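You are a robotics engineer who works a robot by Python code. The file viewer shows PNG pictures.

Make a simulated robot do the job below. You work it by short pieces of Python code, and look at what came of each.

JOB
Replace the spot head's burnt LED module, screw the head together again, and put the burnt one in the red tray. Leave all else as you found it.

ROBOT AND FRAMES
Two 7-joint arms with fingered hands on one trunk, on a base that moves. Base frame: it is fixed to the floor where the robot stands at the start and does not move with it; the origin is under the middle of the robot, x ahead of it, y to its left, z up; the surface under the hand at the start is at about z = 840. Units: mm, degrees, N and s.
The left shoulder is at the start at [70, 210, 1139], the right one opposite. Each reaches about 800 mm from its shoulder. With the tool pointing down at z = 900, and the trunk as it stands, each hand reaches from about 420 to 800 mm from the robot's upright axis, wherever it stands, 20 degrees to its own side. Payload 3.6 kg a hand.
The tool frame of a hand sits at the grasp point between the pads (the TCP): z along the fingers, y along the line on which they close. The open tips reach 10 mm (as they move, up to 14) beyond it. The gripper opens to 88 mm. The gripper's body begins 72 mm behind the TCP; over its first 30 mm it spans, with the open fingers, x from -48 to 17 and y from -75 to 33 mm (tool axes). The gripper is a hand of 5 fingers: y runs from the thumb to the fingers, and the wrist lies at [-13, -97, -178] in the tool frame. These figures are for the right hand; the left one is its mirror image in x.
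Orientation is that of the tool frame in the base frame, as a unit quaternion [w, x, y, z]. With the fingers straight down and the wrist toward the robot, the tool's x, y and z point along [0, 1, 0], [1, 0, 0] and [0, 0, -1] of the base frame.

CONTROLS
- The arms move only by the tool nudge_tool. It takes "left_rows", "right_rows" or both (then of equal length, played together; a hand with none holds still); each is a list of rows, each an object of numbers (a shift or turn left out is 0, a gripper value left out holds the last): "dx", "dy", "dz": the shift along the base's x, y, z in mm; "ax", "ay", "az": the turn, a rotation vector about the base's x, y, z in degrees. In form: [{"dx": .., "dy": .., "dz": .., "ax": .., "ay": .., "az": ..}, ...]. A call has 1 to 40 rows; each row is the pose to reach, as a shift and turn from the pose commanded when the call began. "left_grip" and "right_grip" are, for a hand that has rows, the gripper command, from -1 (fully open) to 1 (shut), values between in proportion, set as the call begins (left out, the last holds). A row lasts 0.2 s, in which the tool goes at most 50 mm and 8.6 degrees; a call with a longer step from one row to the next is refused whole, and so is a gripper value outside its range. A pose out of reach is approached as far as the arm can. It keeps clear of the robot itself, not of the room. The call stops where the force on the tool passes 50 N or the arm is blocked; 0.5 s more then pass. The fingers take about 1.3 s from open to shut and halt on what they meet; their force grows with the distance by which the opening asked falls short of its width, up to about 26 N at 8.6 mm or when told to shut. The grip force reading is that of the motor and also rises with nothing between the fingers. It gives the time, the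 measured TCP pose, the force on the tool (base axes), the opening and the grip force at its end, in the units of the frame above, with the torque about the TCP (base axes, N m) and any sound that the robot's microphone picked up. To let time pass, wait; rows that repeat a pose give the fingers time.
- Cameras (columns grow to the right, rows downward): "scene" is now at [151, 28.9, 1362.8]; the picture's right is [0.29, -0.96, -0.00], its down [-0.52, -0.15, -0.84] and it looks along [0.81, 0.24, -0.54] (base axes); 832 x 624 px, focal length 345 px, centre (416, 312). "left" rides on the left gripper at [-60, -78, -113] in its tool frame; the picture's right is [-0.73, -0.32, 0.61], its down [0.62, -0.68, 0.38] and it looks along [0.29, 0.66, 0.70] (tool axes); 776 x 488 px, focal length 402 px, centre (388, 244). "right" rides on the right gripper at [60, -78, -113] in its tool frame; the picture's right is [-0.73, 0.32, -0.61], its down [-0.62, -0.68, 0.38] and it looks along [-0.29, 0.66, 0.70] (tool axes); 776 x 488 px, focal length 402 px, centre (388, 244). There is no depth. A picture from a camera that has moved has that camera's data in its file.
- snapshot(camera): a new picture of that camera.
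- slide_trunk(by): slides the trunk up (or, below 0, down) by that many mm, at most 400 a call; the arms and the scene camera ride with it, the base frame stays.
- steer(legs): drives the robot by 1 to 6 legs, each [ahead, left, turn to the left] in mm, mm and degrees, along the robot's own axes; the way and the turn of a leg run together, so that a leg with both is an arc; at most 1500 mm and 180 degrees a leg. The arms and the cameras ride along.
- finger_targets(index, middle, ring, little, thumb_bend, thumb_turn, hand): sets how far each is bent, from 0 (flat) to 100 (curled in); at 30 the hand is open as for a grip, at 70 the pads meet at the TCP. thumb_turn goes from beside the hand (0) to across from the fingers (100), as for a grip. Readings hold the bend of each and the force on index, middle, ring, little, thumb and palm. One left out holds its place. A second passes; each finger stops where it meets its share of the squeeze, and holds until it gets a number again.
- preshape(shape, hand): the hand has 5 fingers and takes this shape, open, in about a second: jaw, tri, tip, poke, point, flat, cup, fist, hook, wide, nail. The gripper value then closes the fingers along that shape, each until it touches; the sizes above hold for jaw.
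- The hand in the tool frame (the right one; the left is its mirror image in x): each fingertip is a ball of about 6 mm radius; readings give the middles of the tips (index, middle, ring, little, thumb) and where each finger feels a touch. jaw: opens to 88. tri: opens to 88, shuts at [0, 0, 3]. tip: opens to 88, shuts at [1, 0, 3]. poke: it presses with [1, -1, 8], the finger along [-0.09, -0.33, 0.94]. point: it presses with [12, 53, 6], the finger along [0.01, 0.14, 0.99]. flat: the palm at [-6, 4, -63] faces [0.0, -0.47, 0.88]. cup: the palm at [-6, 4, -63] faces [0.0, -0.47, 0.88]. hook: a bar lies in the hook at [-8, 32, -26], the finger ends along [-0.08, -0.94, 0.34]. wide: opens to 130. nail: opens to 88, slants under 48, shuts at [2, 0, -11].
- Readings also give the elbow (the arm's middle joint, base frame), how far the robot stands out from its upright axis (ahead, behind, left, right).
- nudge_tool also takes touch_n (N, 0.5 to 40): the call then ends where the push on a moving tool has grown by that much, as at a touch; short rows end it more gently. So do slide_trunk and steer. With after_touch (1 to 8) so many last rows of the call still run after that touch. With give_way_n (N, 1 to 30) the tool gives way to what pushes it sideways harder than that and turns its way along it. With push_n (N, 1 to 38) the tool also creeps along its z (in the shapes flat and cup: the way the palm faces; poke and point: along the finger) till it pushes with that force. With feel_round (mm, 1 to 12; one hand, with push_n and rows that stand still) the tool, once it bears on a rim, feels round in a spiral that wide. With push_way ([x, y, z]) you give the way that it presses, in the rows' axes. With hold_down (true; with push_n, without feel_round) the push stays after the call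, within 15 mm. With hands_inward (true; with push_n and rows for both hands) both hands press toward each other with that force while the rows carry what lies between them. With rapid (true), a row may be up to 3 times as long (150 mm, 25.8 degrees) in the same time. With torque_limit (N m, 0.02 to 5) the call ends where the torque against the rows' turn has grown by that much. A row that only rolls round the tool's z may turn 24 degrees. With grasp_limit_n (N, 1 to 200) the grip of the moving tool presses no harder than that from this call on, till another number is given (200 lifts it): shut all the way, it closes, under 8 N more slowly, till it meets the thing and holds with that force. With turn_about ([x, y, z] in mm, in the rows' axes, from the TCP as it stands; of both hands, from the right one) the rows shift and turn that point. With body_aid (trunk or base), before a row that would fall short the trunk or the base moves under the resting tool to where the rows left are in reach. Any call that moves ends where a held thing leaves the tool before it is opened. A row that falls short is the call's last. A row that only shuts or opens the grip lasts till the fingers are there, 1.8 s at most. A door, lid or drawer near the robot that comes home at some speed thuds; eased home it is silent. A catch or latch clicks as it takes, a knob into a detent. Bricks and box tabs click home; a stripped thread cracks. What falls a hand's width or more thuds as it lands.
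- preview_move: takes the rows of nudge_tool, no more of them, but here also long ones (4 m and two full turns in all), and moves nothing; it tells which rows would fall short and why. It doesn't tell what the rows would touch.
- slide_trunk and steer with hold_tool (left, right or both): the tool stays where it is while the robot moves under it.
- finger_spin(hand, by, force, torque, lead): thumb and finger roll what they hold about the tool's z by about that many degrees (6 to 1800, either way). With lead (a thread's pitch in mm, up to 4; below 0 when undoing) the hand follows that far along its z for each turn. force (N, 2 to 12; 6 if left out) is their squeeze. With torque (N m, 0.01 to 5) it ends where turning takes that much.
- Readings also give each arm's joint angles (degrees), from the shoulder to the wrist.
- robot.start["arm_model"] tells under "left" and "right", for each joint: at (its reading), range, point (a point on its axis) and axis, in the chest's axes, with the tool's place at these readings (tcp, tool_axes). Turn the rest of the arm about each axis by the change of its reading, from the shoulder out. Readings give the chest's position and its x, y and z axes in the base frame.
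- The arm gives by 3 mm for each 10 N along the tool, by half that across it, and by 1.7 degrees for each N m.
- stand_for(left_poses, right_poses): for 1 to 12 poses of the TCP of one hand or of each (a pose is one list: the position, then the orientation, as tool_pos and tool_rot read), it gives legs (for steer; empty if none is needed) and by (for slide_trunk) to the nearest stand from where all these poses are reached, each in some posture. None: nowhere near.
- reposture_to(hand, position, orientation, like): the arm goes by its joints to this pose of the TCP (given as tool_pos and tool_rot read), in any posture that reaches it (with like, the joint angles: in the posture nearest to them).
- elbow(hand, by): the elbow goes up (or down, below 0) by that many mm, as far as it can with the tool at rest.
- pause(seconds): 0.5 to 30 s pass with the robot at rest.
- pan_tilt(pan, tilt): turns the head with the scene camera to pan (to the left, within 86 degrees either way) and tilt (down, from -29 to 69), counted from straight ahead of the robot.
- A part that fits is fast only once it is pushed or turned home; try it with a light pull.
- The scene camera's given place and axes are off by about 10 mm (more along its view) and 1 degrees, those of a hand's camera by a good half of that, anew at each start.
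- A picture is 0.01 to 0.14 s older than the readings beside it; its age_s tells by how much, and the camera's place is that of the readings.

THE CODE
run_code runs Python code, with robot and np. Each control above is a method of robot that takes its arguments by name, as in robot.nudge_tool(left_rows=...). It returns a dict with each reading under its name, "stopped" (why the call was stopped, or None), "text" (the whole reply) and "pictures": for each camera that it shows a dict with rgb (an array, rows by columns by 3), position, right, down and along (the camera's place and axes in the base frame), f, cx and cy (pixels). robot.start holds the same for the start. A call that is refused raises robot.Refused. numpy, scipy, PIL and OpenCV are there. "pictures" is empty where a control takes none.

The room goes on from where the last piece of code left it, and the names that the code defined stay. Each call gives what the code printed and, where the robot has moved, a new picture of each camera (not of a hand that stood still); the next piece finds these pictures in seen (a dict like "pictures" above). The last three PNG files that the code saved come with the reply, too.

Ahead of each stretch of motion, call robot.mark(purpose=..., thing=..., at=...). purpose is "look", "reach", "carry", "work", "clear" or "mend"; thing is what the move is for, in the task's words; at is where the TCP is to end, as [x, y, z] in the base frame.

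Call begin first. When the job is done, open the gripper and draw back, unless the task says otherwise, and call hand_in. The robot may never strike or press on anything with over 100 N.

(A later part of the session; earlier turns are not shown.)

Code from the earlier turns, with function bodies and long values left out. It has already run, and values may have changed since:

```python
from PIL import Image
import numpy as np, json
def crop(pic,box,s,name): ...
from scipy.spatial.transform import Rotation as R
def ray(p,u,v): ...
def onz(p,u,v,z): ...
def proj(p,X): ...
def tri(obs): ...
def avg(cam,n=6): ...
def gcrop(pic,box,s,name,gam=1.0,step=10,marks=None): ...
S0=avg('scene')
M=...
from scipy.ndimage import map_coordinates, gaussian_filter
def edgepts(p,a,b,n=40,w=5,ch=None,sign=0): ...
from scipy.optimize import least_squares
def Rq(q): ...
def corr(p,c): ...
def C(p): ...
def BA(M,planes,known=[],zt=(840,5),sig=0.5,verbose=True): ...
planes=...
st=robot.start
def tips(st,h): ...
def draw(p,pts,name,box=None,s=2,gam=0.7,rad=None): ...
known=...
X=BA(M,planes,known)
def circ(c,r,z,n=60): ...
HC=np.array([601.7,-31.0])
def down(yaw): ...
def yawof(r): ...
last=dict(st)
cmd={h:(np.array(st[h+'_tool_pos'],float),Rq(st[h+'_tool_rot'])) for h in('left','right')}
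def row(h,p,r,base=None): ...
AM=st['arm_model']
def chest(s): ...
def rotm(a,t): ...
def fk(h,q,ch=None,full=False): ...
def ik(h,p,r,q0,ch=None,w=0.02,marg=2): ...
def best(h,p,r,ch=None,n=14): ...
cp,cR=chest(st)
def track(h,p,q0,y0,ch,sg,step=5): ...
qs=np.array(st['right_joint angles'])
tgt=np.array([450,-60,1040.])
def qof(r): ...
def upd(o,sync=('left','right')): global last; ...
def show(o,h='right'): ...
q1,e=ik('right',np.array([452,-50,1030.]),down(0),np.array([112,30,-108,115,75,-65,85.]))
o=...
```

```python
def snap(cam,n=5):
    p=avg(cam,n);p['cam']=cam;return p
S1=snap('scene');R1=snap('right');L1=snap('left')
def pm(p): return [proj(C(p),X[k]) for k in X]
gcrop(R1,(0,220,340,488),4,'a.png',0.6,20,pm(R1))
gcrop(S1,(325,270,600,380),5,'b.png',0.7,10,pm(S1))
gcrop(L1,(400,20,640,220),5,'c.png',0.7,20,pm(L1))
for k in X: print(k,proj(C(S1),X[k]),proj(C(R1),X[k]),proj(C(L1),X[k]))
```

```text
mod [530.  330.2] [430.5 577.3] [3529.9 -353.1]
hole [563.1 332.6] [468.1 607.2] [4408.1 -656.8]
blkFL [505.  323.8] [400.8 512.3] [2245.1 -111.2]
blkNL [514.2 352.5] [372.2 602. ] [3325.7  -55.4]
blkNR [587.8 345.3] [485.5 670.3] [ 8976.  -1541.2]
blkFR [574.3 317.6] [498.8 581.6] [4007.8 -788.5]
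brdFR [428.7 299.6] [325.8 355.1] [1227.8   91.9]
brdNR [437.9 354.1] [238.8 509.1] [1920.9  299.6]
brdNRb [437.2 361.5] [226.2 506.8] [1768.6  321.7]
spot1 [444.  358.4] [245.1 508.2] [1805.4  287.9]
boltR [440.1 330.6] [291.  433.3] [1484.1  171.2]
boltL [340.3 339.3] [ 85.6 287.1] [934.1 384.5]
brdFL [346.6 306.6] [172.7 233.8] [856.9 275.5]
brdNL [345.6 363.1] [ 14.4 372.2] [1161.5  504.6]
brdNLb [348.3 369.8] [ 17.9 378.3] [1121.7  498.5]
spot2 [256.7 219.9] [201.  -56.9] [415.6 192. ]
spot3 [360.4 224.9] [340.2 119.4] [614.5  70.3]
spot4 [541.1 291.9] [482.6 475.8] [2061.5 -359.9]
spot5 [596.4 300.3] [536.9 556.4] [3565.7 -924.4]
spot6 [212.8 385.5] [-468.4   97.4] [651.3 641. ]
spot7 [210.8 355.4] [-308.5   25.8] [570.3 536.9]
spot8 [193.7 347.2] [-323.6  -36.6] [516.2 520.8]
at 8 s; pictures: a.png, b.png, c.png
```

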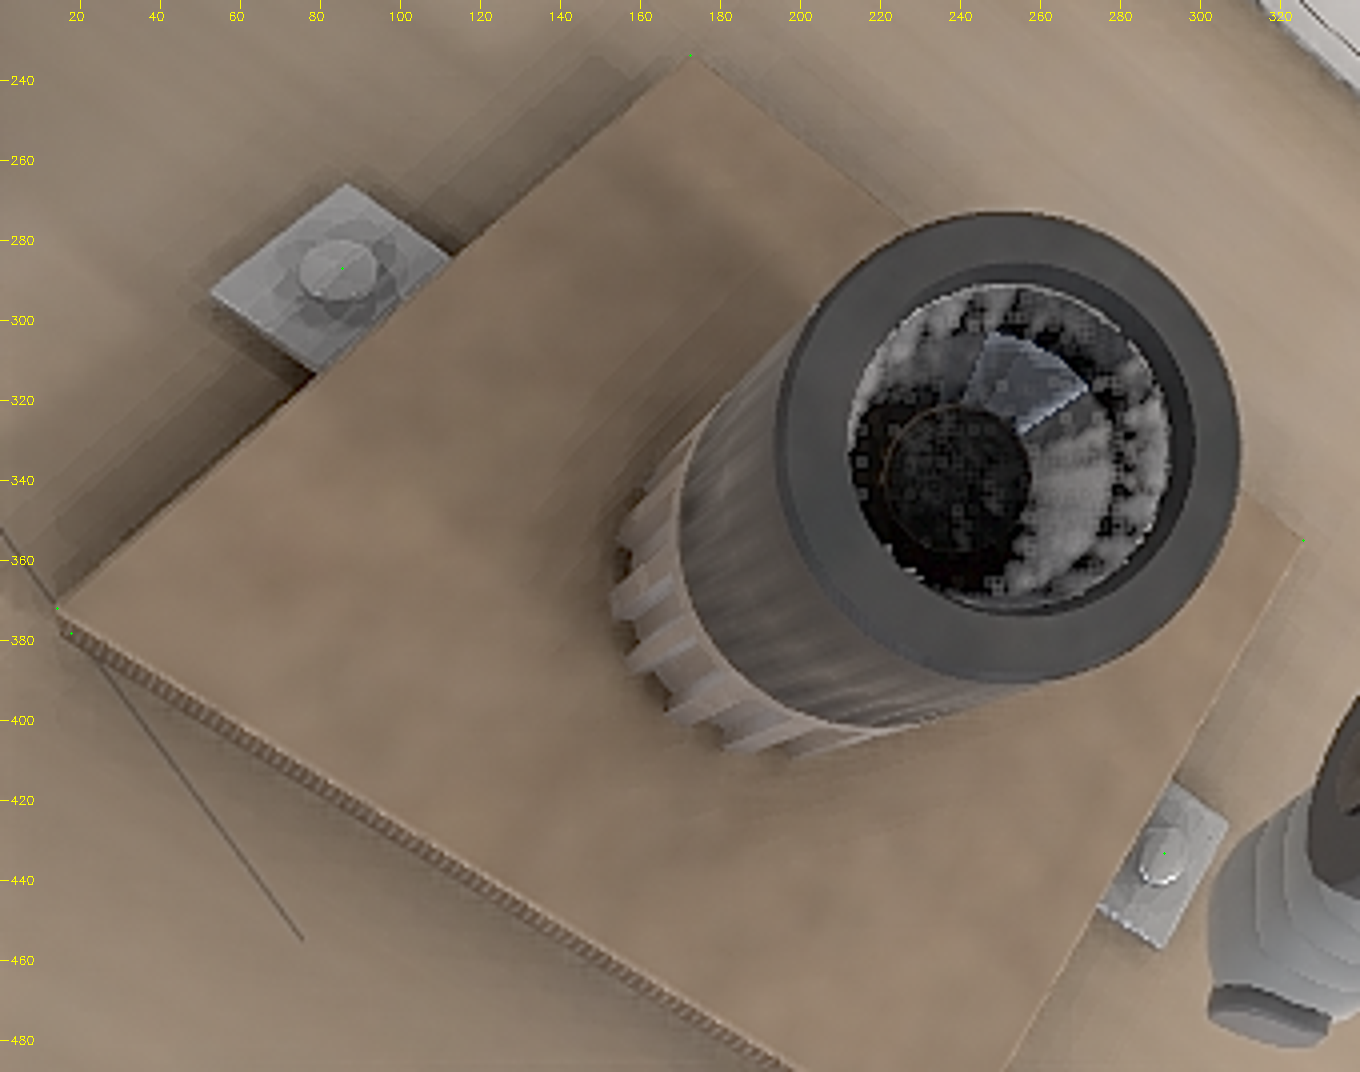

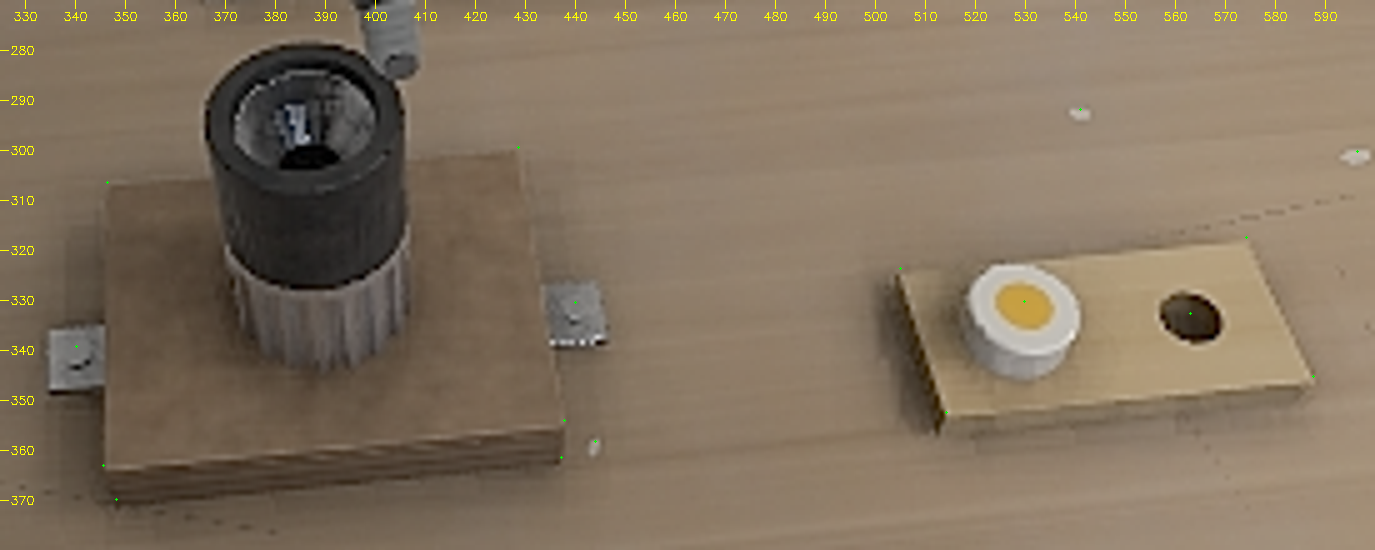

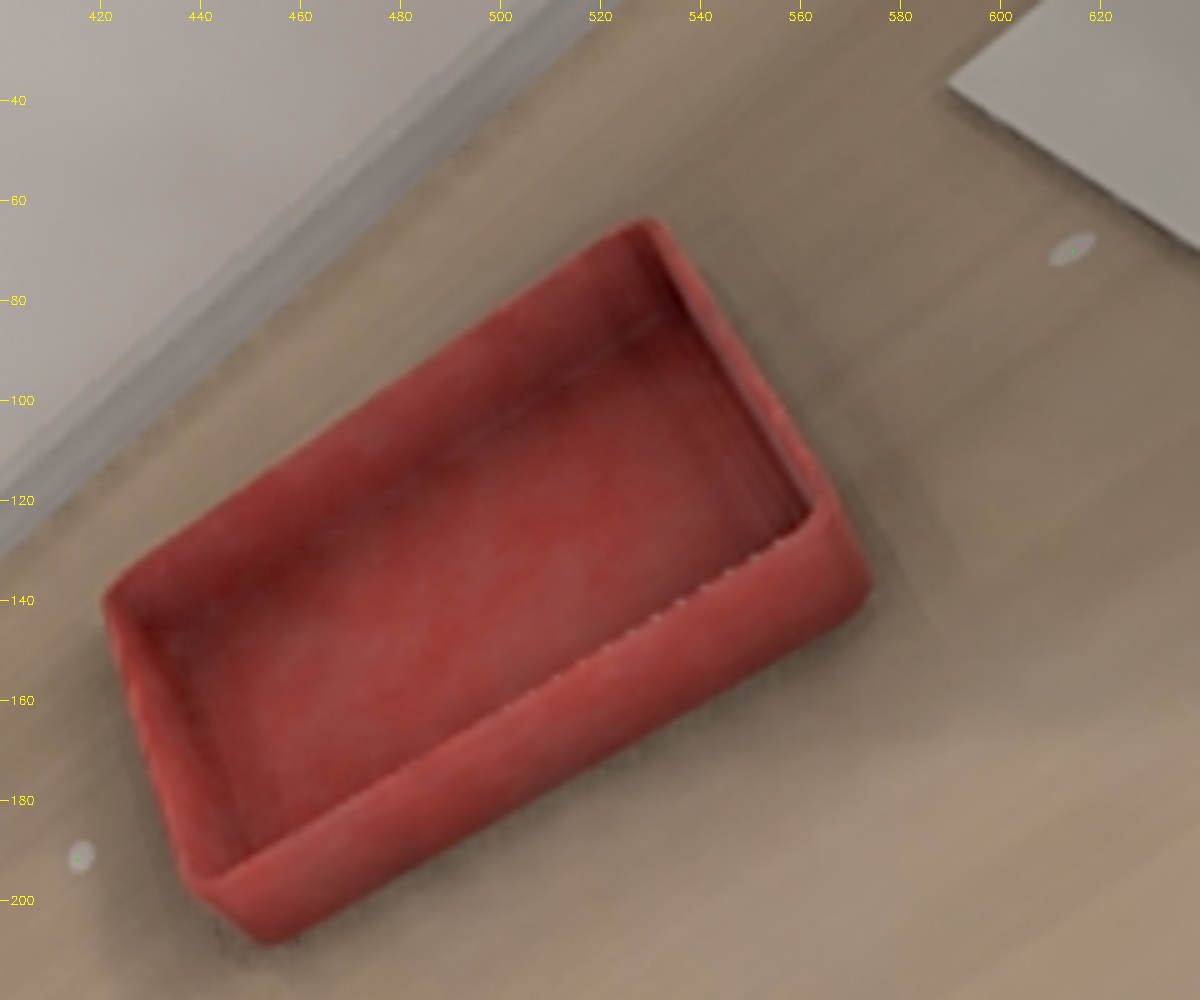

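```python
add={'brdFL':[(R1,172.6,233.8),(S1,346.2,307)],'brdFR':[(R1,326,355),(S1,428.8,300.2)],'brdNL':[(R1,13,372.8),(S1,345.6,363.8)],'boltL':[(R1,84.6,287.4),(S1,340.2,340)],'boltR':[(R1,290.5,433.5),(S1,440,331.3)],
'spot3':[(L1,614.4,69.8)],'spot2':[(L1,416.3,191.3)],'spot4':[(S1,541,292.7),(R1,483.5,477.5)],'spot5':[(S1,596,301.2)],'spot1':[(S1,443.8,359.2)],'mod':[(S1,529.8,331.1)],'hole':[(S1,563.2,333.5)],'brdNR':[(S1,437.9,355)],'blkNR':[(S1,587.7,346.2)],'blkNL':[(S1,514.2,353.2)]}
for k,v in add.items(): M[k]=M[k]+v
X=BA(M,planes,known)
cen=np.mean([X[k] for k in planes['board']],0);print(cen)
def rimpts(p,c,r,z,w=4,n=72,ang=None,sign=0,ch=None):
    im=np.asarray(p['rgb'],float);g=gaussian_filter(im.mean(2) if ch is None else ch(im),0.6);q=C(p);out=[]
    A=np.linspace(0,360,n,endpoint=False) if ang is None else ang
    s=np.arange(-w,w+.01,.1)
    for a in np.radians(A):
        e=np.array([np.cos(a),np.sin(a),0]);P0=np.array([c[0],c[1],z])+r*e
        u=proj(q,P0);t=proj(q,P0+np.array([-e[1],e[0],0])*.1)-u;t/=np.linalg.norm(t);nn=np.array([t[1],-t[0]])
        if nn@(proj(q,P0+e*.1)-u)<0: nn=-nn
        pr=map_coordinates(g,[u[1]+s*nn[1]-.5,u[0]+s*nn[0]-.5],order=3)
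        d=np.gradient(pr);d=np.abs(d) if sign==0 else d*sign;i=np.argmax(d)
        if 0<i<len(s)-1: out.append(u+s[i]*nn)
    return np.array(out)
def fitcirc(obs,x0,fixz=None,fixr=None):
    def f(x):
        z=x[3] if fixz is None else fixz;r=x[2] if fixr is None else fixr;res=[]
        for p,uv in obs:
            q=C(p);Pz=np.array([onz(q,u,v,z) for u,v in uv]);dist=np.linalg.norm(np.array([x[0],x[1],z])-q['position'])
            res.append((np.linalg.norm(Pz[:,:2]-x[:2],axis=1)-r)*q['f']/dist)
        return np.concatenate(res+[1e-4*(x-np.array(x0))])
    s=least_squares(f,np.array(x0,float),loss='soft_l1',f_scale=.4);return s.x,np.median(np.abs(s.fun))
a=rimpts(R1,cen,27.3,953,ang=np.arange(-130,90,5),sign=1,w=5);b=rimpts(S1,cen,27.3,953,ang=np.arange(-40,90,6),sign=1,w=3);c_=rimpts(S0,cen,27.3,953,ang=np.arange(-85,85,6),sign=1,w=3)
print(fitcirc([(R1,a),(S1,b),(S0,c_)],[*cen[:2],27.3,953]))
for z in(951,952,953,954): print(z,fitcirc([(R1,a)],[*cen[:2],27.3,953],fixz=z))
print('tray',[onz(C(L1),u,v,868) for u,v in [(420,140),(531,63),(568,122),(438,199)]],onz(C(L1),452,209,841),onz(C(L1),575,138,841))
HC=cen[:2].copy()
rows=[row('right',[*HC,1000],down(-25)),row('right',[*HC,935],down(-50))]+[row('right',[*HC,935],down(a)) for a in range(-40,160,10)]
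print(robot.preview_move(right_rows=rows)['text'])
draw(R1,np.vstack([circ(cen,27.3,952.5),circ(cen,27.3,907),circ(cen,19.5,953)]),'a.png',(140,260,330,420),6,0.6);
```

```text
cost 17.161676780323354 {'scene': [4.51, 12.86, 8.04, -0.05, -0.26, -0.14], 'right': [-0.2, 3.46, 2.4, -0.54, -0.15, 0.1], 'left': [-0.89, -8.0, 4.04, -0.06, -0.17, 0.28]} {'table': np.float64(841.7), 'board': np.float64(863.6), 'blk': np.float64(853.0), 'bolt': np.float64(846.8)}
mod [ 556.8 -247.5  869.1] [[-0.1, 0.1], [-0.0, 0.0], [0.1, -0.2]]
hole [ 553.  -307.3  853. ] [[-0.0, -0.1], [-0.1, 0.2], [-0.1, -0.2]]
blkFL [ 586.3 -219.9  853. ] [[-0.1, 0.1], [0.0, -0.0]]
blkNL [ 530.9 -216.1  853. ] [[0.3, 0.2], [-0.1, -0.2], [0.0, -0.1]]
blkNR [ 523.5 -335.2  853. ] [[-0.2, 0.2], [0.0, 0.1], [0.0, -0.3]]
blkFR [ 578.6 -338.8  853. ] [[-0.2, 0.1], [0.1, 0.1]]
brdFR [ 650.9 -103.3  863.5] [[-0.0, 0.1], [0.2, -0.2], [-0.0, 0.2], [-0.2, -0.1]]
brdNR [542.3 -96.3 863.6] [[-0.1, -0.3], [-0.1, 0.2], [-0.0, -0.2]]
brdNRb [542.  -96.2 841.8] [[-0.4, 0.4], [0.1, -0.0]]
spot1 [ 545.7 -108.   841.6] [[0.4, -0.0], [-0.2, -0.2], [0.2, -0.1]]
boltR [ 595.5 -112.   846.7] [[-0.1, -0.2], [-0.2, 0.0], [0.2, 0.1], [-0.1, -0.1]]
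boltL [606.1  51.5 846.9] [[-0.1, 0.3], [-0.0, 0.1], [0.2, -0.0], [-0.1, 0.2]]
brdFL [659.3  35.9 863.6] [[-0.0, 0.4], [-0.2, -0.3], [-0.1, 0.0], [0.3, 0.2]]
brdNL [550.5  42.7 863.6] [[-0.3, 0.0], [0.1, -0.0], [0.1, -0.1], [-0.1, 0.2]]
brdNLb [551.1  42.1 841.7] [[0.3, 0.0], [-0.0, 0.1]]
spot2 [959.1 221.2 841.7] [[0.1, -0.3], [0.5, -0.2], [-0.3, 0.2]]
spot3 [901.9  -2.2 841.7] [[0.0, -0.1], [-0.2, -0.1], [0.1, 0.1]]
spot4 [ 650.6 -313.1  841.7] [[-0.0, 0.3], [-0.1, 0.1], [0.1, -0.0], [0.1, -0.2]]
spot5 [ 615.  -402.7  841.7] [[-0.2, -0.1], [-0.1, 0.2], [0.3, -0.2]]
spot6 [559.5 243.3 841.7] [[-0.1, 0.2], [-0.0, -0.1]]
spot7 [614.7 256.3 841.7] [[-0.1, -0.2], [0.1, 0.0]]
spot8 [635.6 286.5 841.7] [[0.5, -0.0], [-0.1, 0.2]]
[600.8 -30.3 863.6]
(array([601.3, -30.2,  28.1, 953.4]), np.float64(0.136662606395996))
951 (array([602.3, -30.7,  28.4, 953. ]), np.float64(0.05703560336392664))
952 (array([601.9, -30.5,  28.3, 953. ]), np.float64(0.05703560398250744))
953 (array([601.4, -30.3,  28.1, 953. ]), np.float64(0.05703560310167078))
954 (array([601. , -30.1,  28. , 953. ]), np.float64(0.05703560304623541))
tray [array([992.2, 178.4, 868. ]), array([959.5,  42.5, 868. ]), array([867.6,  65. , 868. ]), array([901.1, 199.5, 868. ])] [901.6 197.8 841. ] [869.7  65.2 841. ]
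every row is in reach
right fingertips at the last pose, as now bent (base frame): [[556.0, -11.0, 933.0], [562.0, 2.0, 932.0], [569.0, 14.0, 935.0], [577.0, 24.0, 951.0], [644.0, -56.0, 934.0]]
at 8 s; pictures: scene, a.png
```

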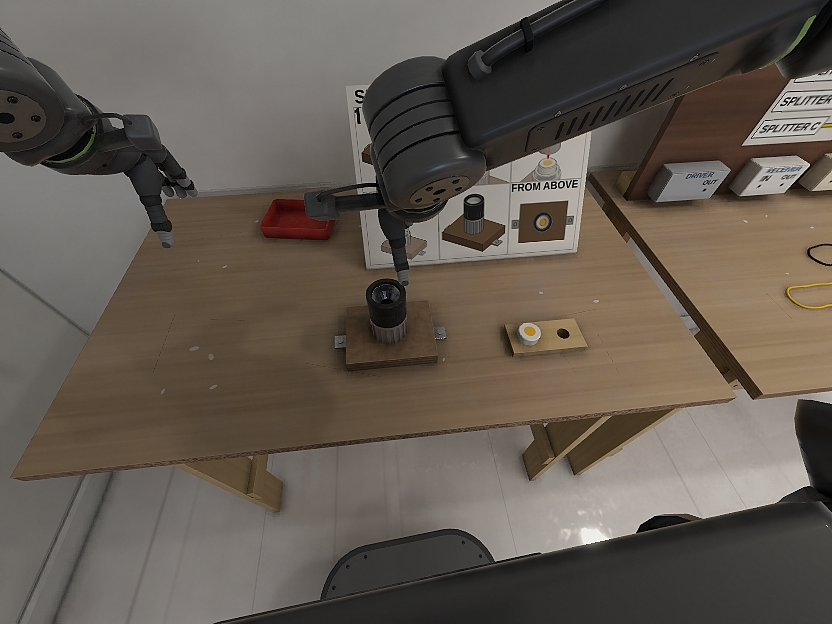

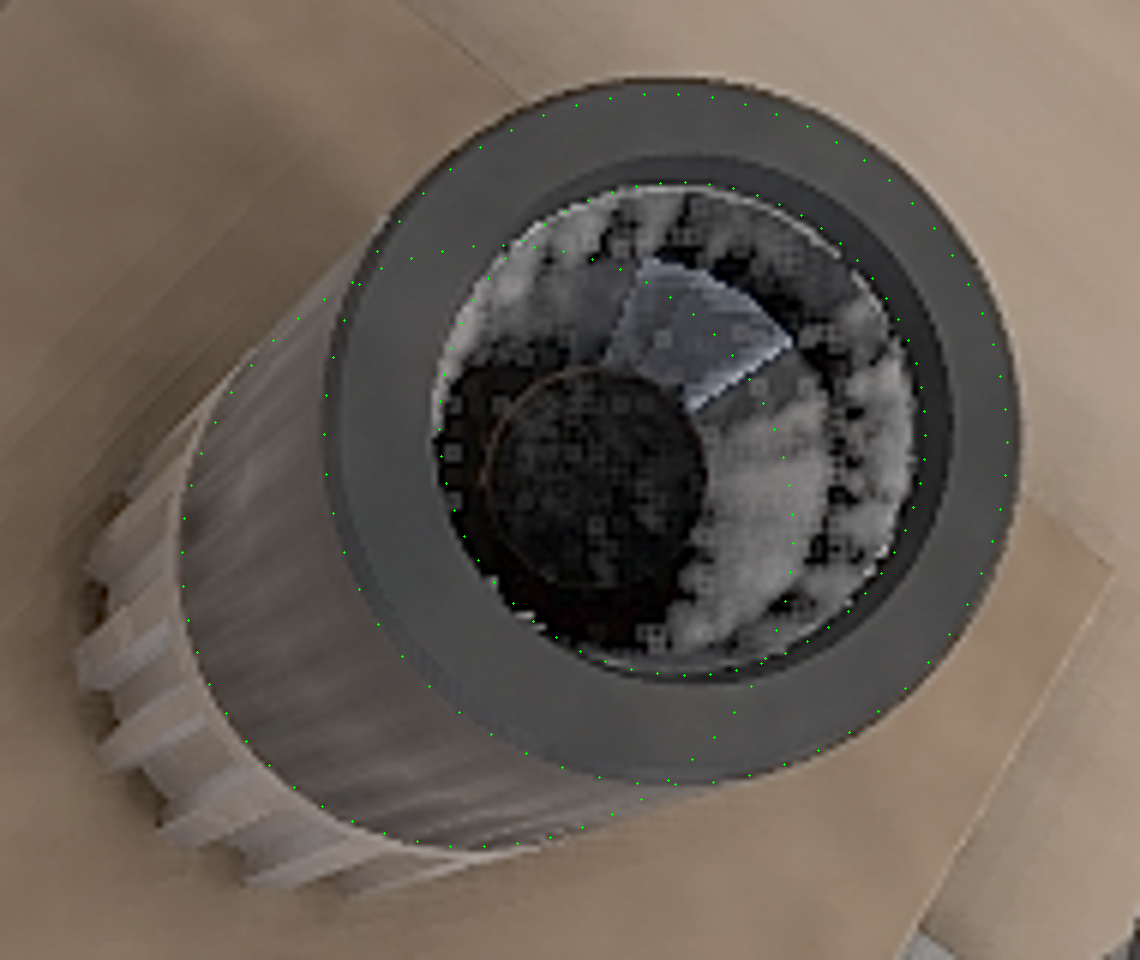

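```python
from scipy.spatial.transform import Slerp
from scipy.ndimage import uniform_filter1d
HC=np.array([601.0,-30.2])
def path(h,wps,v=35,w=7.5,smooth=2,ease=True,n=None):
    Ps=[cmd[h][0]]+[np.array(p,float) for p,_ in wps];Rs=[cmd[h][1]]+[r for _,r in wps]
    T=[0]
    for i in range(len(wps)):
        T.append(T[-1]+max(np.linalg.norm(Ps[i+1]-Ps[i])/v,np.degrees((Rs[i+1]*Rs[i].inv()).magnitude())/w,1e-3))
    T=np.array(T);N=n or max(1,int(np.ceil(T[-1]))+(smooth if ease else 0))
    k=smooth if ease else 0;k=min(k,N-1)
    base=np.linspace(0,T[-1],N-k+1)
    ts=np.concatenate([np.zeros(k),base,np.full(k,T[-1])])
    sl=Slerp(T,R.concatenate(Rs))
    Pp=np.stack([np.interp(ts,T,np.array(Ps)[:,j]) for j in range(3)],1)
    out=[]
    for i in range(1,N+1):
        out.append((Pp[i:i+k+1].mean(0),sl(np.clip(ts[i:i+k+1].mean(),0,T[-1]))))
    return out
def play(right=None,left=None,quiet=False,**kw):
    a={};pl={'right':right,'left':left};pl={h:list(p) for h,p in pl.items() if p}
    n=max(len(p) for p in pl.values())
    for h,p in pl.items():
        p+= [p[-1]]*(n-len(p));a[h+'_rows']=[row(h,*x) for x in p]
    o=robot.nudge_tool(**a,**kw)
    upd(o,sync=())
    for h,p in pl.items():
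        e=np.linalg.norm(np.array(o[h+'_tool_pos'])-p[-1][0])
        if o['stopped'] is None and 'push_n' not in kw and 'give_way_n' not in kw: cmd[h]=(np.array(p[-1][0]),p[-1][1])
        else: cmd[h]=(np.array(o[h+'_tool_pos'],float),Rq(o[h+'_tool_rot']))
        if not quiet: show(o,h);print('   target',np.round(p[-1][0],1),'err %.1f'%e)
    extra=[l for l in o['text'].split('\n') if not l.startswith(('left_','right_','time','trunk travel','robot x','stands out','chest','head pan'))]
    if extra: print('   >>',extra)
    return o
def about(c,z,yaw,off=(0,0)):
    r=down(yaw);return (np.array([c[0],c[1],z])-r.apply([off[0],off[1],0]),r)
OFF=(-1.5,0)
robot.mark(purpose='reach',thing="the spot head's bezel",at=[601,-30,934])
o=robot.preshape(shape='tri',hand='right');upd(o);print(o['right_fingertips'],o['right_width'])
o=play(right=path('right',[about(HC,985,-30,OFF),about(HC,934,-45,OFF)],v=20)+[about(HC,934,-45,OFF)]*2)
print(o['right_fingertips'])
```

```text
[[7.2, 48.7, 2.7], [-6.3, 50.3, 2.8], [-21.1, -3.9, -44.1], [-31.0, -8.4, -47.0], [-0.4, -50.2, 1.5]] 86.3
right t 11.4 stop None pos [601.1, -28.7, 933.6] yaw -45.1 tilt [ 0.2 -0.3] F [0.6, -1.0, 0.4] M [0.01, 0.0, 0.01] w 86.3 ff [0.0, 0.1, 0.0, 0.0, 0.0, 0.1] q [126.6, -0.9, -130.1, 111.2, 92.2, -73.6, 145.6]
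   target [602.1 -29.1 934. ] err 1.1
   >> ["right joints allow a turn about the tool's z of: [60.0, -100.0]"]
[[7.2, 48.7, 2.7], [-6.3, 50.3, 2.8], [-21.2, -6.0, -46.1], [-30.0, -6.7, -52.3], [-0.4, -50.2, 1.5]]
at 11 s; pictures: scene, right
```

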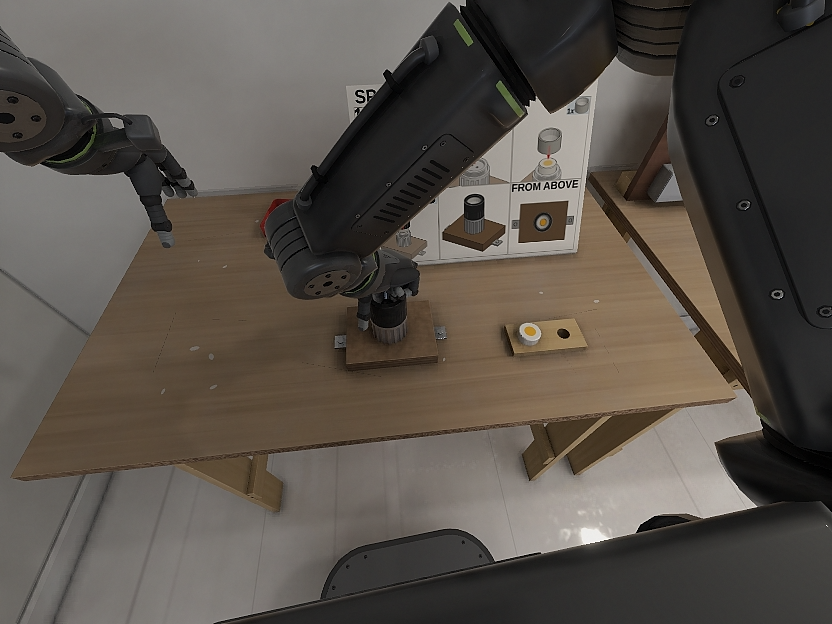

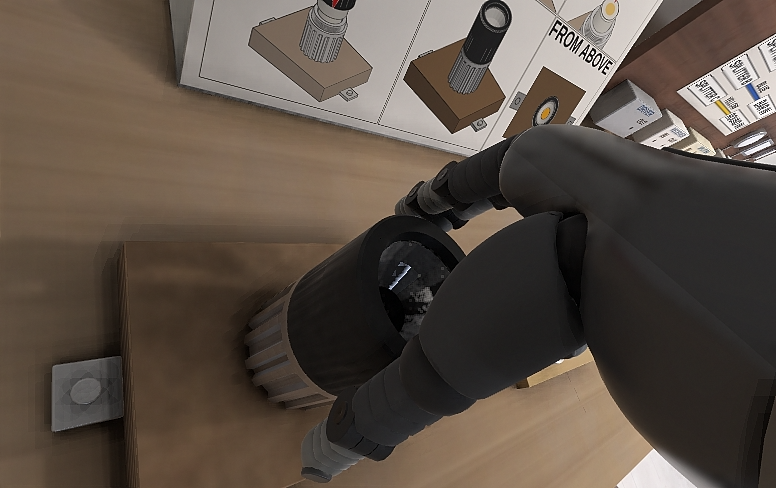

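```python
R2=snap('right',3)
robot.mark(purpose='reach',thing="the spot head's bezel",at=[601,-30,934])
g=(np.array([601.6,-30.4,934.]),down(-45))
o=play(right=[g]*7,right_grip=1)
print(o['text'])
gcrop(R2,(30,220,340,450),4,'a.png',0.6,20,pm(R2))
```

```text
right t 13.4 stop None pos [601.6, -29.6, 933.5] yaw -45.1 tilt [-0.  -0.3] F [-1.6, 1.5, -0.1] M [0.07, 0.03, 0.01] w 44.7 ff [12.1, 10.7, 0.1, 0.0, 25.3, 0.0] q [126.6, -0.7, -130.2, 111.6, 92.0, -73.5, 145.7]
   target [601.6 -30.4 934. ] err 0.9
   >> ["right joints allow a turn about the tool's z of: [60.0, -100.0]"]
time: 13.4
left_tool_pos: [680.5, 209.8, 1059.6]
left_tool_rot: [0.0, 0.708, 0.706, -0.001]
left_ft_force: [0.5, -0.1, 0.6]
left_mean force: [0.01, -0.05, -0.22]
left_moment: [0.0, -0.03, 0.04]
left_width: 87.7
left_gripper_force: 0.1
left_shape: jaw
left_bend: [30.0, 30.0, 30.0, 30.0, 30.0, 97.0]
left_finger forces: [0.0, 0.0, 0.0, 0.1, 0.0, 0.0]
left_fingertips: [[-4.7, 49.5, 2.1], [9.4, 50.7, 3.2], [23.1, 50.4, 0.8], [36.5, 48.5, -15.6], [0.3, -50.2, 1.0]]
left_joint angles: [101.1, 56.7, -84.6, 114.5, 70.2, -81.1, 58.6]
left_elbow: [410.5, 448.0, 1179.9]
right_tool_pos: [601.6, -29.6, 933.5]
right_tool_rot: [0.002, 0.924, 0.382, -0.001]
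right_ft_force: [-1.6, 1.5, -0.1]
right_mean force: [-0.18, 0.15, 0.04]
right_moment: [0.07, 0.03, 0.01]
right_width: 44.7
right_gripper_force: 26.3
right_shape: tri
right_bend: [48.0, 48.0, 97.0, 98.0, 53.0, 100.0]
right_finger forces: [12.1, 10.7, 0.1, 0.0, 25.3, 0.0]
right_fingertips: [[8.6, 29.5, 3.1], [-7.8, 29.4, 4.1], [-21.3, -5.8, -48.6], [-30.7, -6.7, -53.6], [-0.5, -31.3, 1.7]]
right_touch: [[6.7, 26.5, 2.9], [-6.8, 27.7, 3.5], -, -, [0.0, -26.8, 2.4]]
right_joint angles: [126.6, -0.7, -130.2, 111.6, 92.0, -73.5, 145.7]
right_elbow: [478.4, -183.9, 1307.6]
right joints allow a turn about the tool's z of: [60.0, -100.0]
trunk travel left (down, up): [-675.0, 265.0]
robot x, y, heading: [151.5, -3.1, -0.2]
stands out: [593.0, 267.0, 519.0, 274.0]
chest position: [153.1, 1.6, 1138.8]
chest axes: [[1.0, -0.0013, -0.0025], [0.0013, 1.0, -0.0014], [0.0025, 0.0014, 1.0]]
head pan, tilt: [-10.1, 51.9]
at 13 s; pictures: scene, right, a.png
```

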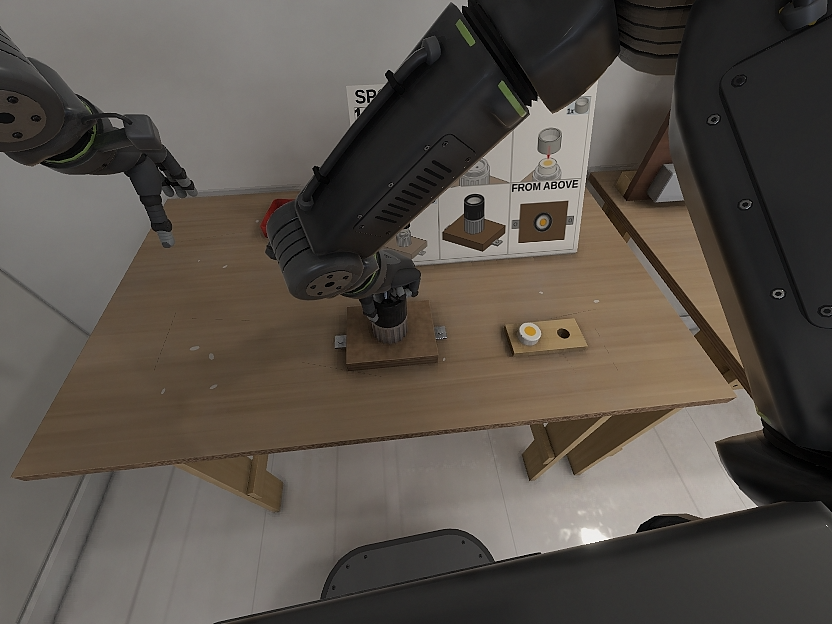

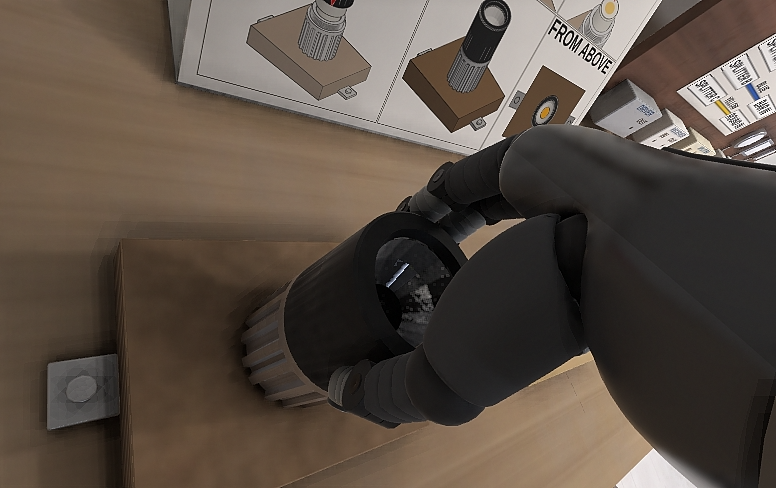

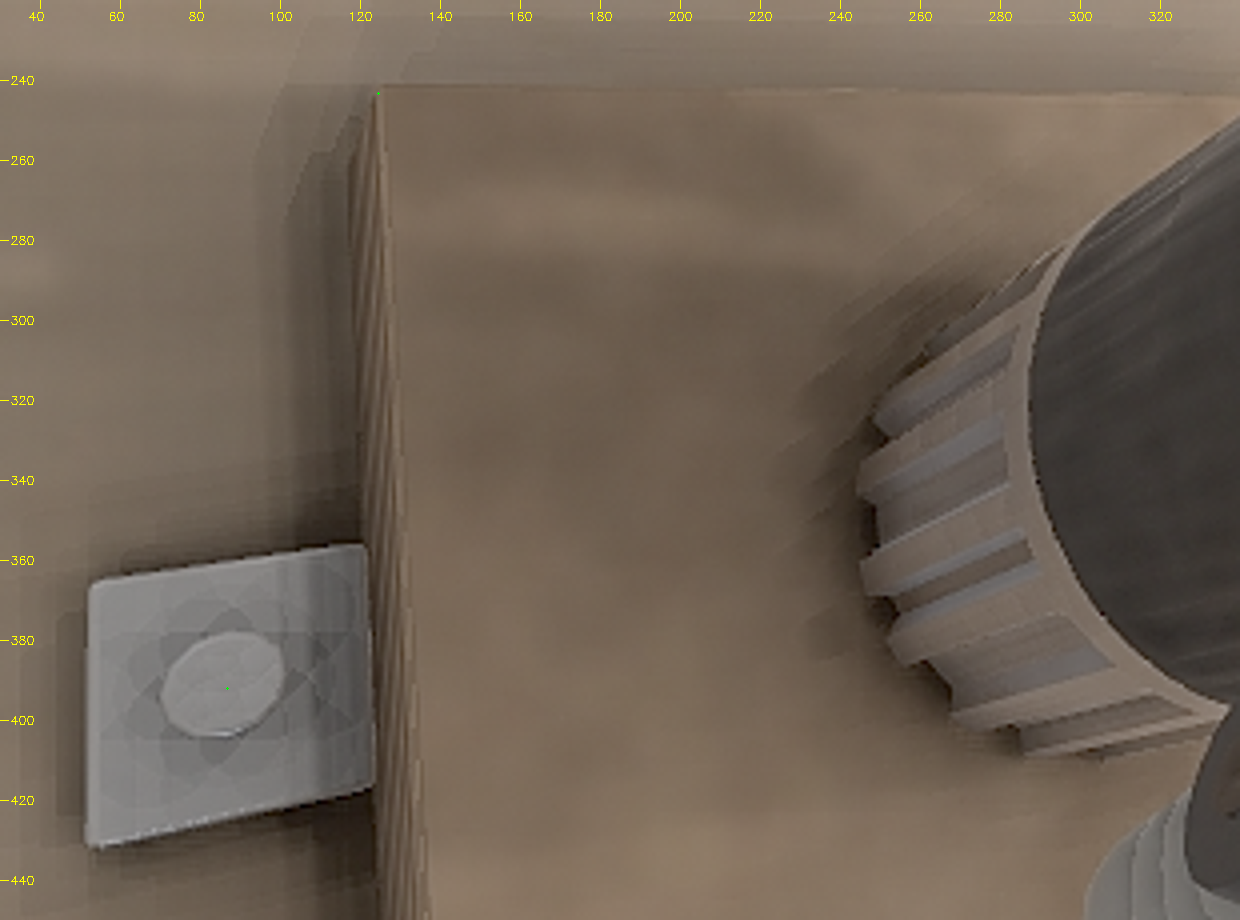

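```python
R3=dict(seen['right']);R3['cam']='right'
HC=np.array([601.5,-30.2])
robot.mark(purpose='work',thing="the spot head's bezel",at=[601.5,-30,935])
o=play(right=path('right',[([*HC,934.3],down(0))],w=5))
print(o['right_fingertips'],o['right_touch'],o.get('right_mean force'))
```

```text
right t 16.3 stop None pos [600.6, -29.2, 932.6] yaw -0.2 tilt [-0.  -0.2] F [-3.4, 2.5, 0.2] M [-0.02, 0.0, -0.02] w 40.5 ff [11.9, 11.3, 0.0, 0.1, 25.6, 0.0] q [122.5, 16.8, -127.7, 124.9, 61.4, -62.1, 116.9]
   target [601.5 -30.2 934.3] err 2.2
   >> ["right joints allow a turn about the tool's z of: [100.0, -50.0]"]
[[6.2, 28.9, 3.5], [-8.1, 29.1, 3.4], [-21.1, -4.2, -54.9], [-31.3, -3.5, -60.1], [-0.6, -30.4, 1.8]] [[7.0, 26.3, 3.0], [-6.9, 25.3, 2.5], None, None, [0.0, -28.1, 1.8]] None
at 16 s; pictures: scene, right
```

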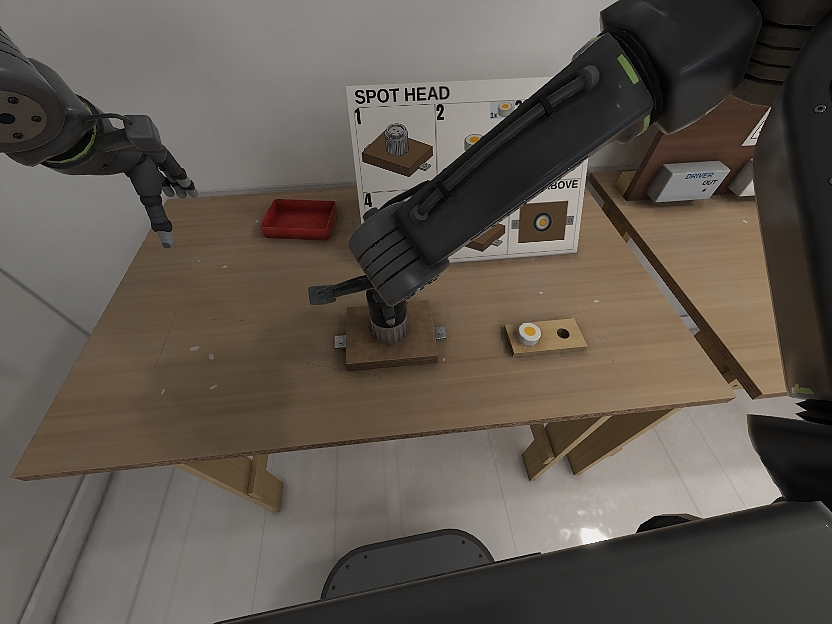

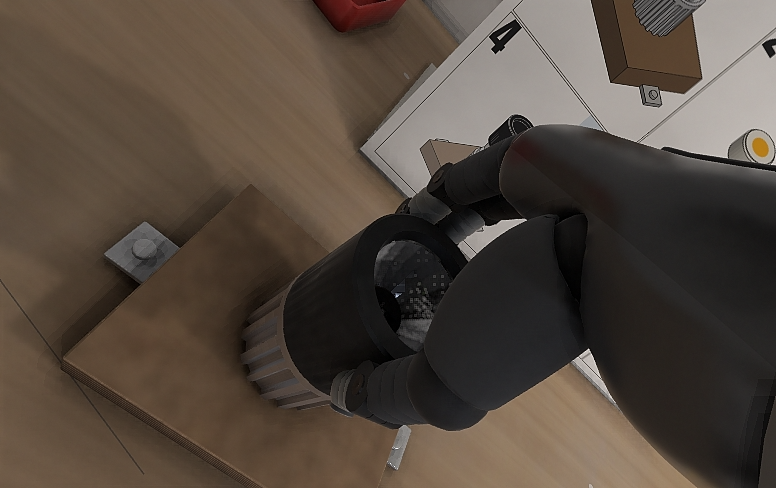

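```python
R4=dict(seen['right']);R4['cam']='right'
HC=np.array([601.0,-29.7])
e=([*HC,936.0],down(135))
o=play(right=path('right',[([*HC,934.8],down(45)),e],w=12,smooth=2)+[e]*2)
print(o['right_fingertips'],o['right_touch'],o.get('right_mean force'))
```

```text
right t 19.5 stop None pos [601.5, -29.8, 933.6] yaw 134.8 tilt [0. 0.] F [-0.9, -0.3, -4.7] M [0.0, 0.02, -0.02] w 40.5 ff [13.8, 13.2, 0.0, 0.1, 25.0, 0.0] q [94.9, 27.3, -101.4, 88.2, 131.9, -73.6, -83.3]
   target [601.  -29.7 936. ] err 2.5
   >> ["right joints allow a turn about the tool's z of: [60.0, -30.0]"]
[[7.7, 30.5, 3.1], [-7.9, 30.0, 2.8], [-21.1, -4.2, -54.9], [-31.3, -3.5, -60.1], [0.0, -29.9, 2.5]] [[7.0, 27.1, 3.8], [-6.1, 27.0, 2.2], None, None, [0.3, -27.1, 2.2]] [-1.29, 0.06, -3.9]
at 20 s; pictures: scene, right
```

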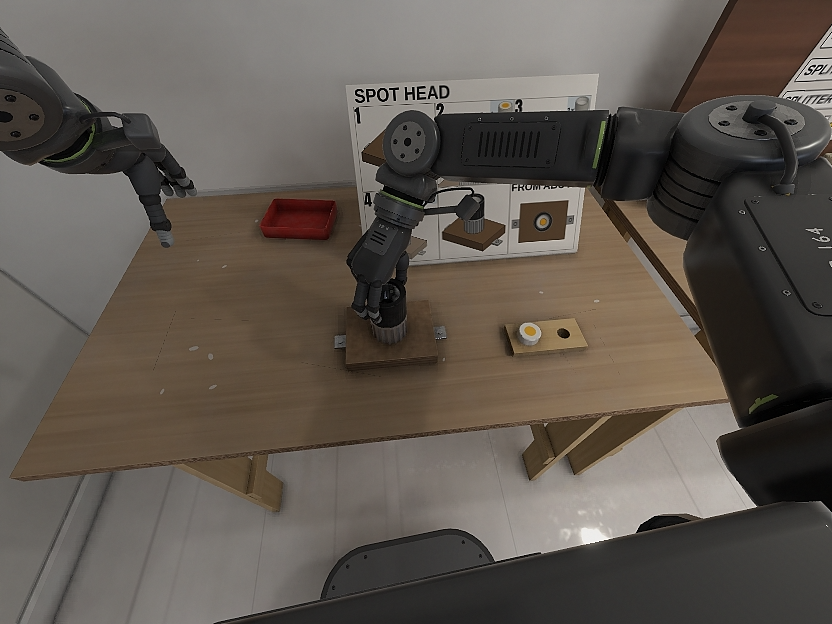

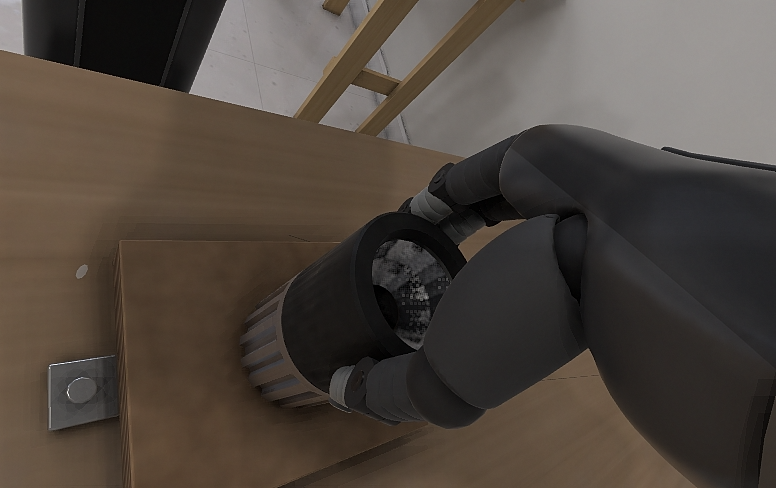

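```python
R5=dict(seen['right']);R5['cam']='right'
HC=np.array([601.2,-30.0])
def regrip(z,yaw,grip=1,**kw):
    c=cmd['right'];y0=yawof(c[1])
    e=([*HC,z],down(yaw))
    o=play(right=[(np.array([*c[0][:2],c[0][2]]),c[1])]*2+path('right',[([*HC,z],down((y0+yaw)/2)),e],w=14,smooth=2),right_grip=-0.65,quiet=True)
    if o['stopped']: show(o);return o
    o=play(right=[e]*2,right_grip=grip,**kw);return o
def stroke(z,yaw,w=12,**kw):
    c=cmd['right'];y0=yawof(c[1]);e=([*HC,z],down(yaw))
    o=play(right=path('right',[([*HC,(z+c[0][2])/2],down((y0+yaw)/2)),e],w=w,smooth=2)+[e]*2,**kw)
    print(o['right_touch'],o.get('right_mean force'));return o
robot.mark(purpose='work',thing="the spot head's bezel",at=[601,-30,937])
o=regrip(935,-45)
if o['stopped'] is None and o['right_finger forces'][4]>15: o=stroke(938,135)
```

```text
>> ["right joints allow a turn about the tool's z of: [60.0, -100.0]"]
right t 26.8 stop None pos [601.2, -29.5, 933.5] yaw -45.0 tilt [-0.   0.1] F [-0.4, 0.7, -0.5] M [0.04, 0.07, -0.01] w 44.6 ff [11.3, 11.6, 0.0, 0.1, 24.1, 0.0] q [126.4, 0.2, -129.6, 111.7, 91.9, -74.0, 145.4]
   target [601.2 -30.  935. ] err 1.6
   >> ["right joints allow a turn about the tool's z of: [60.0, -100.0]"]
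right t 30.8 stop None pos [600.5, -30.6, 935.4] yaw 134.9 tilt [-0.1  0.2] F [-1.4, 1.7, -2.9] M [0.0, 0.01, -0.06] w 40.3 ff [13.5, 14.7, 0.0, 0.0, 25.8, 0.0] q [94.4, 27.4, -100.6, 88.0, 131.5, -74.1, -83.3]
   target [601.2 -30.  938. ] err 2.8
   >> ["right joints allow a turn about the tool's z of: [60.0, -30.0]"]
[[7.2, 27.0, 2.5], [-5.7, 26.5, 2.1], None, None, [0.6, -26.9, 3.7]] [-1.86, 0.93, -2.26]
at 31 s; pictures: scene
```

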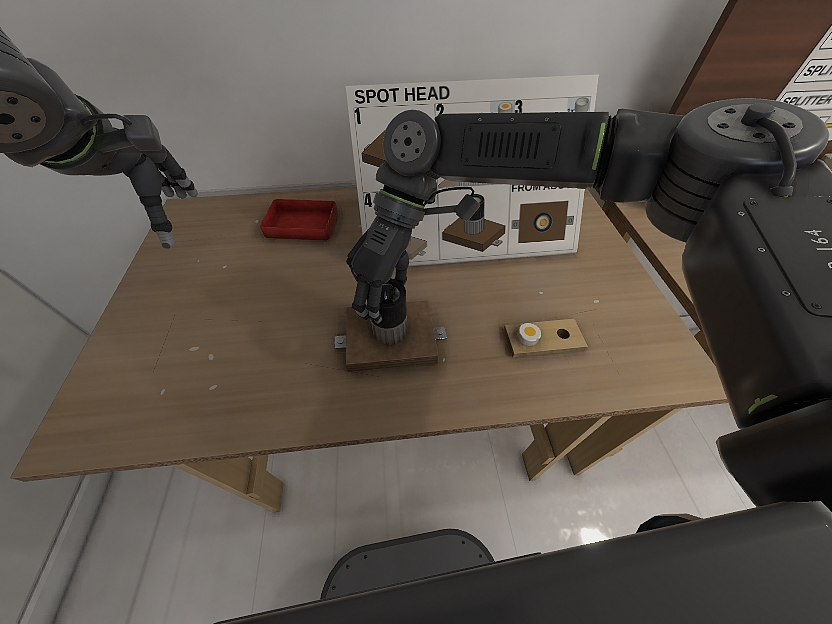

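```python
R6=snap('right',4)
def side(ps,box,s,name,gam=0.55):
    ims=[draw(p,[],'tmp.jpg',box,s,gam) for p in ps];Image.fromarray(np.hstack(ims)).save(name)
side([R3,R5,R6],(230,200,400,420),3,'a.png')
print(R3['position'],R5['position'],R6['position'])
```

```text
[ 588.6   66.6 1047.1] [ 612.5 -129.4 1047.3] [ 613.4 -129.5 1049.6]
at 31 s; pictures: a.png
```

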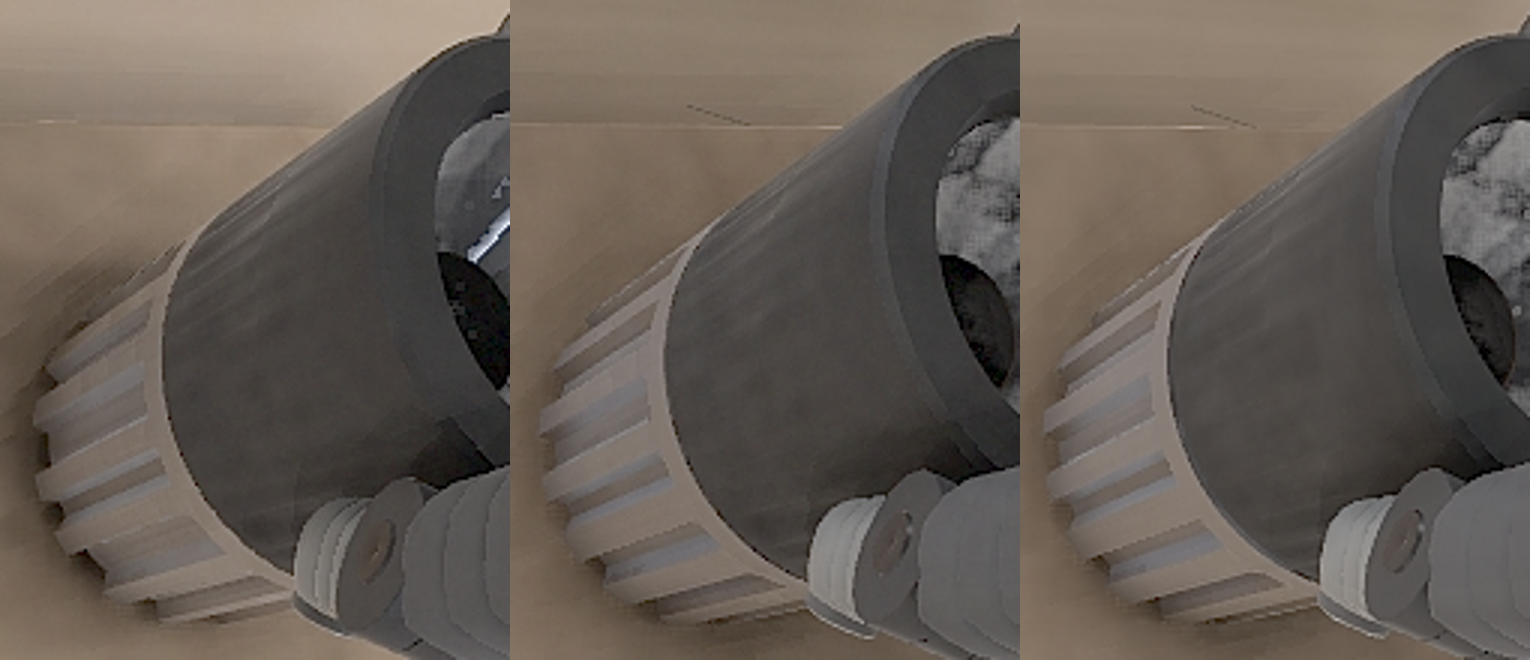

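```python
o=regrip(936,-45)
if o['stopped'] is None and o['right_finger forces'][4]>15: o=stroke(940.5,135)
R7=snap('right',4);side([R5,R6,R7],(230,200,400,420),3,'a.png')
```

```text
>> ["right joints allow a turn about the tool's z of: [60.0, -100.0]"]
right t 37.7 stop None pos [601.0, -28.8, 936.5] yaw -45.1 tilt [-0.4  0.1] F [-1.5, 0.2, -0.8] M [0.06, 0.05, -0.03] w 41.2 ff [12.6, 11.9, 0.0, 0.0, 25.8, 0.1] q [124.8, 1.8, -127.6, 111.6, 90.7, -76.5, 145.1]
   target [601.2 -30.  936. ] err 1.3
   >> ["right joints allow a turn about the tool's z of: [60.0, -100.0]"]
right t 41.6 stop None pos [602.1, -30.0, 937.9] yaw 134.7 tilt [-0.3  0.1] F [0.5, 0.5, -8.6] M [-0.01, -0.03, -0.03] w 40.3 ff [13.2, 12.9, 0.0, 0.0, 25.3, 0.0] q [95.3, 27.4, -101.1, 88.3, 132.3, -73.9, -83.0]
   target [601.2 -30.  940.5] err 2.8
   >> ["right joints allow a turn about the tool's z of: [60.0, -30.0]"]
[[6.1, 26.7, 3.3], [-6.3, 26.1, 4.2], None, None, [-0.4, -27.3, 3.0]] [0.65, 0.86, -10.05]
at 42 s; pictures: scene, a.png
```

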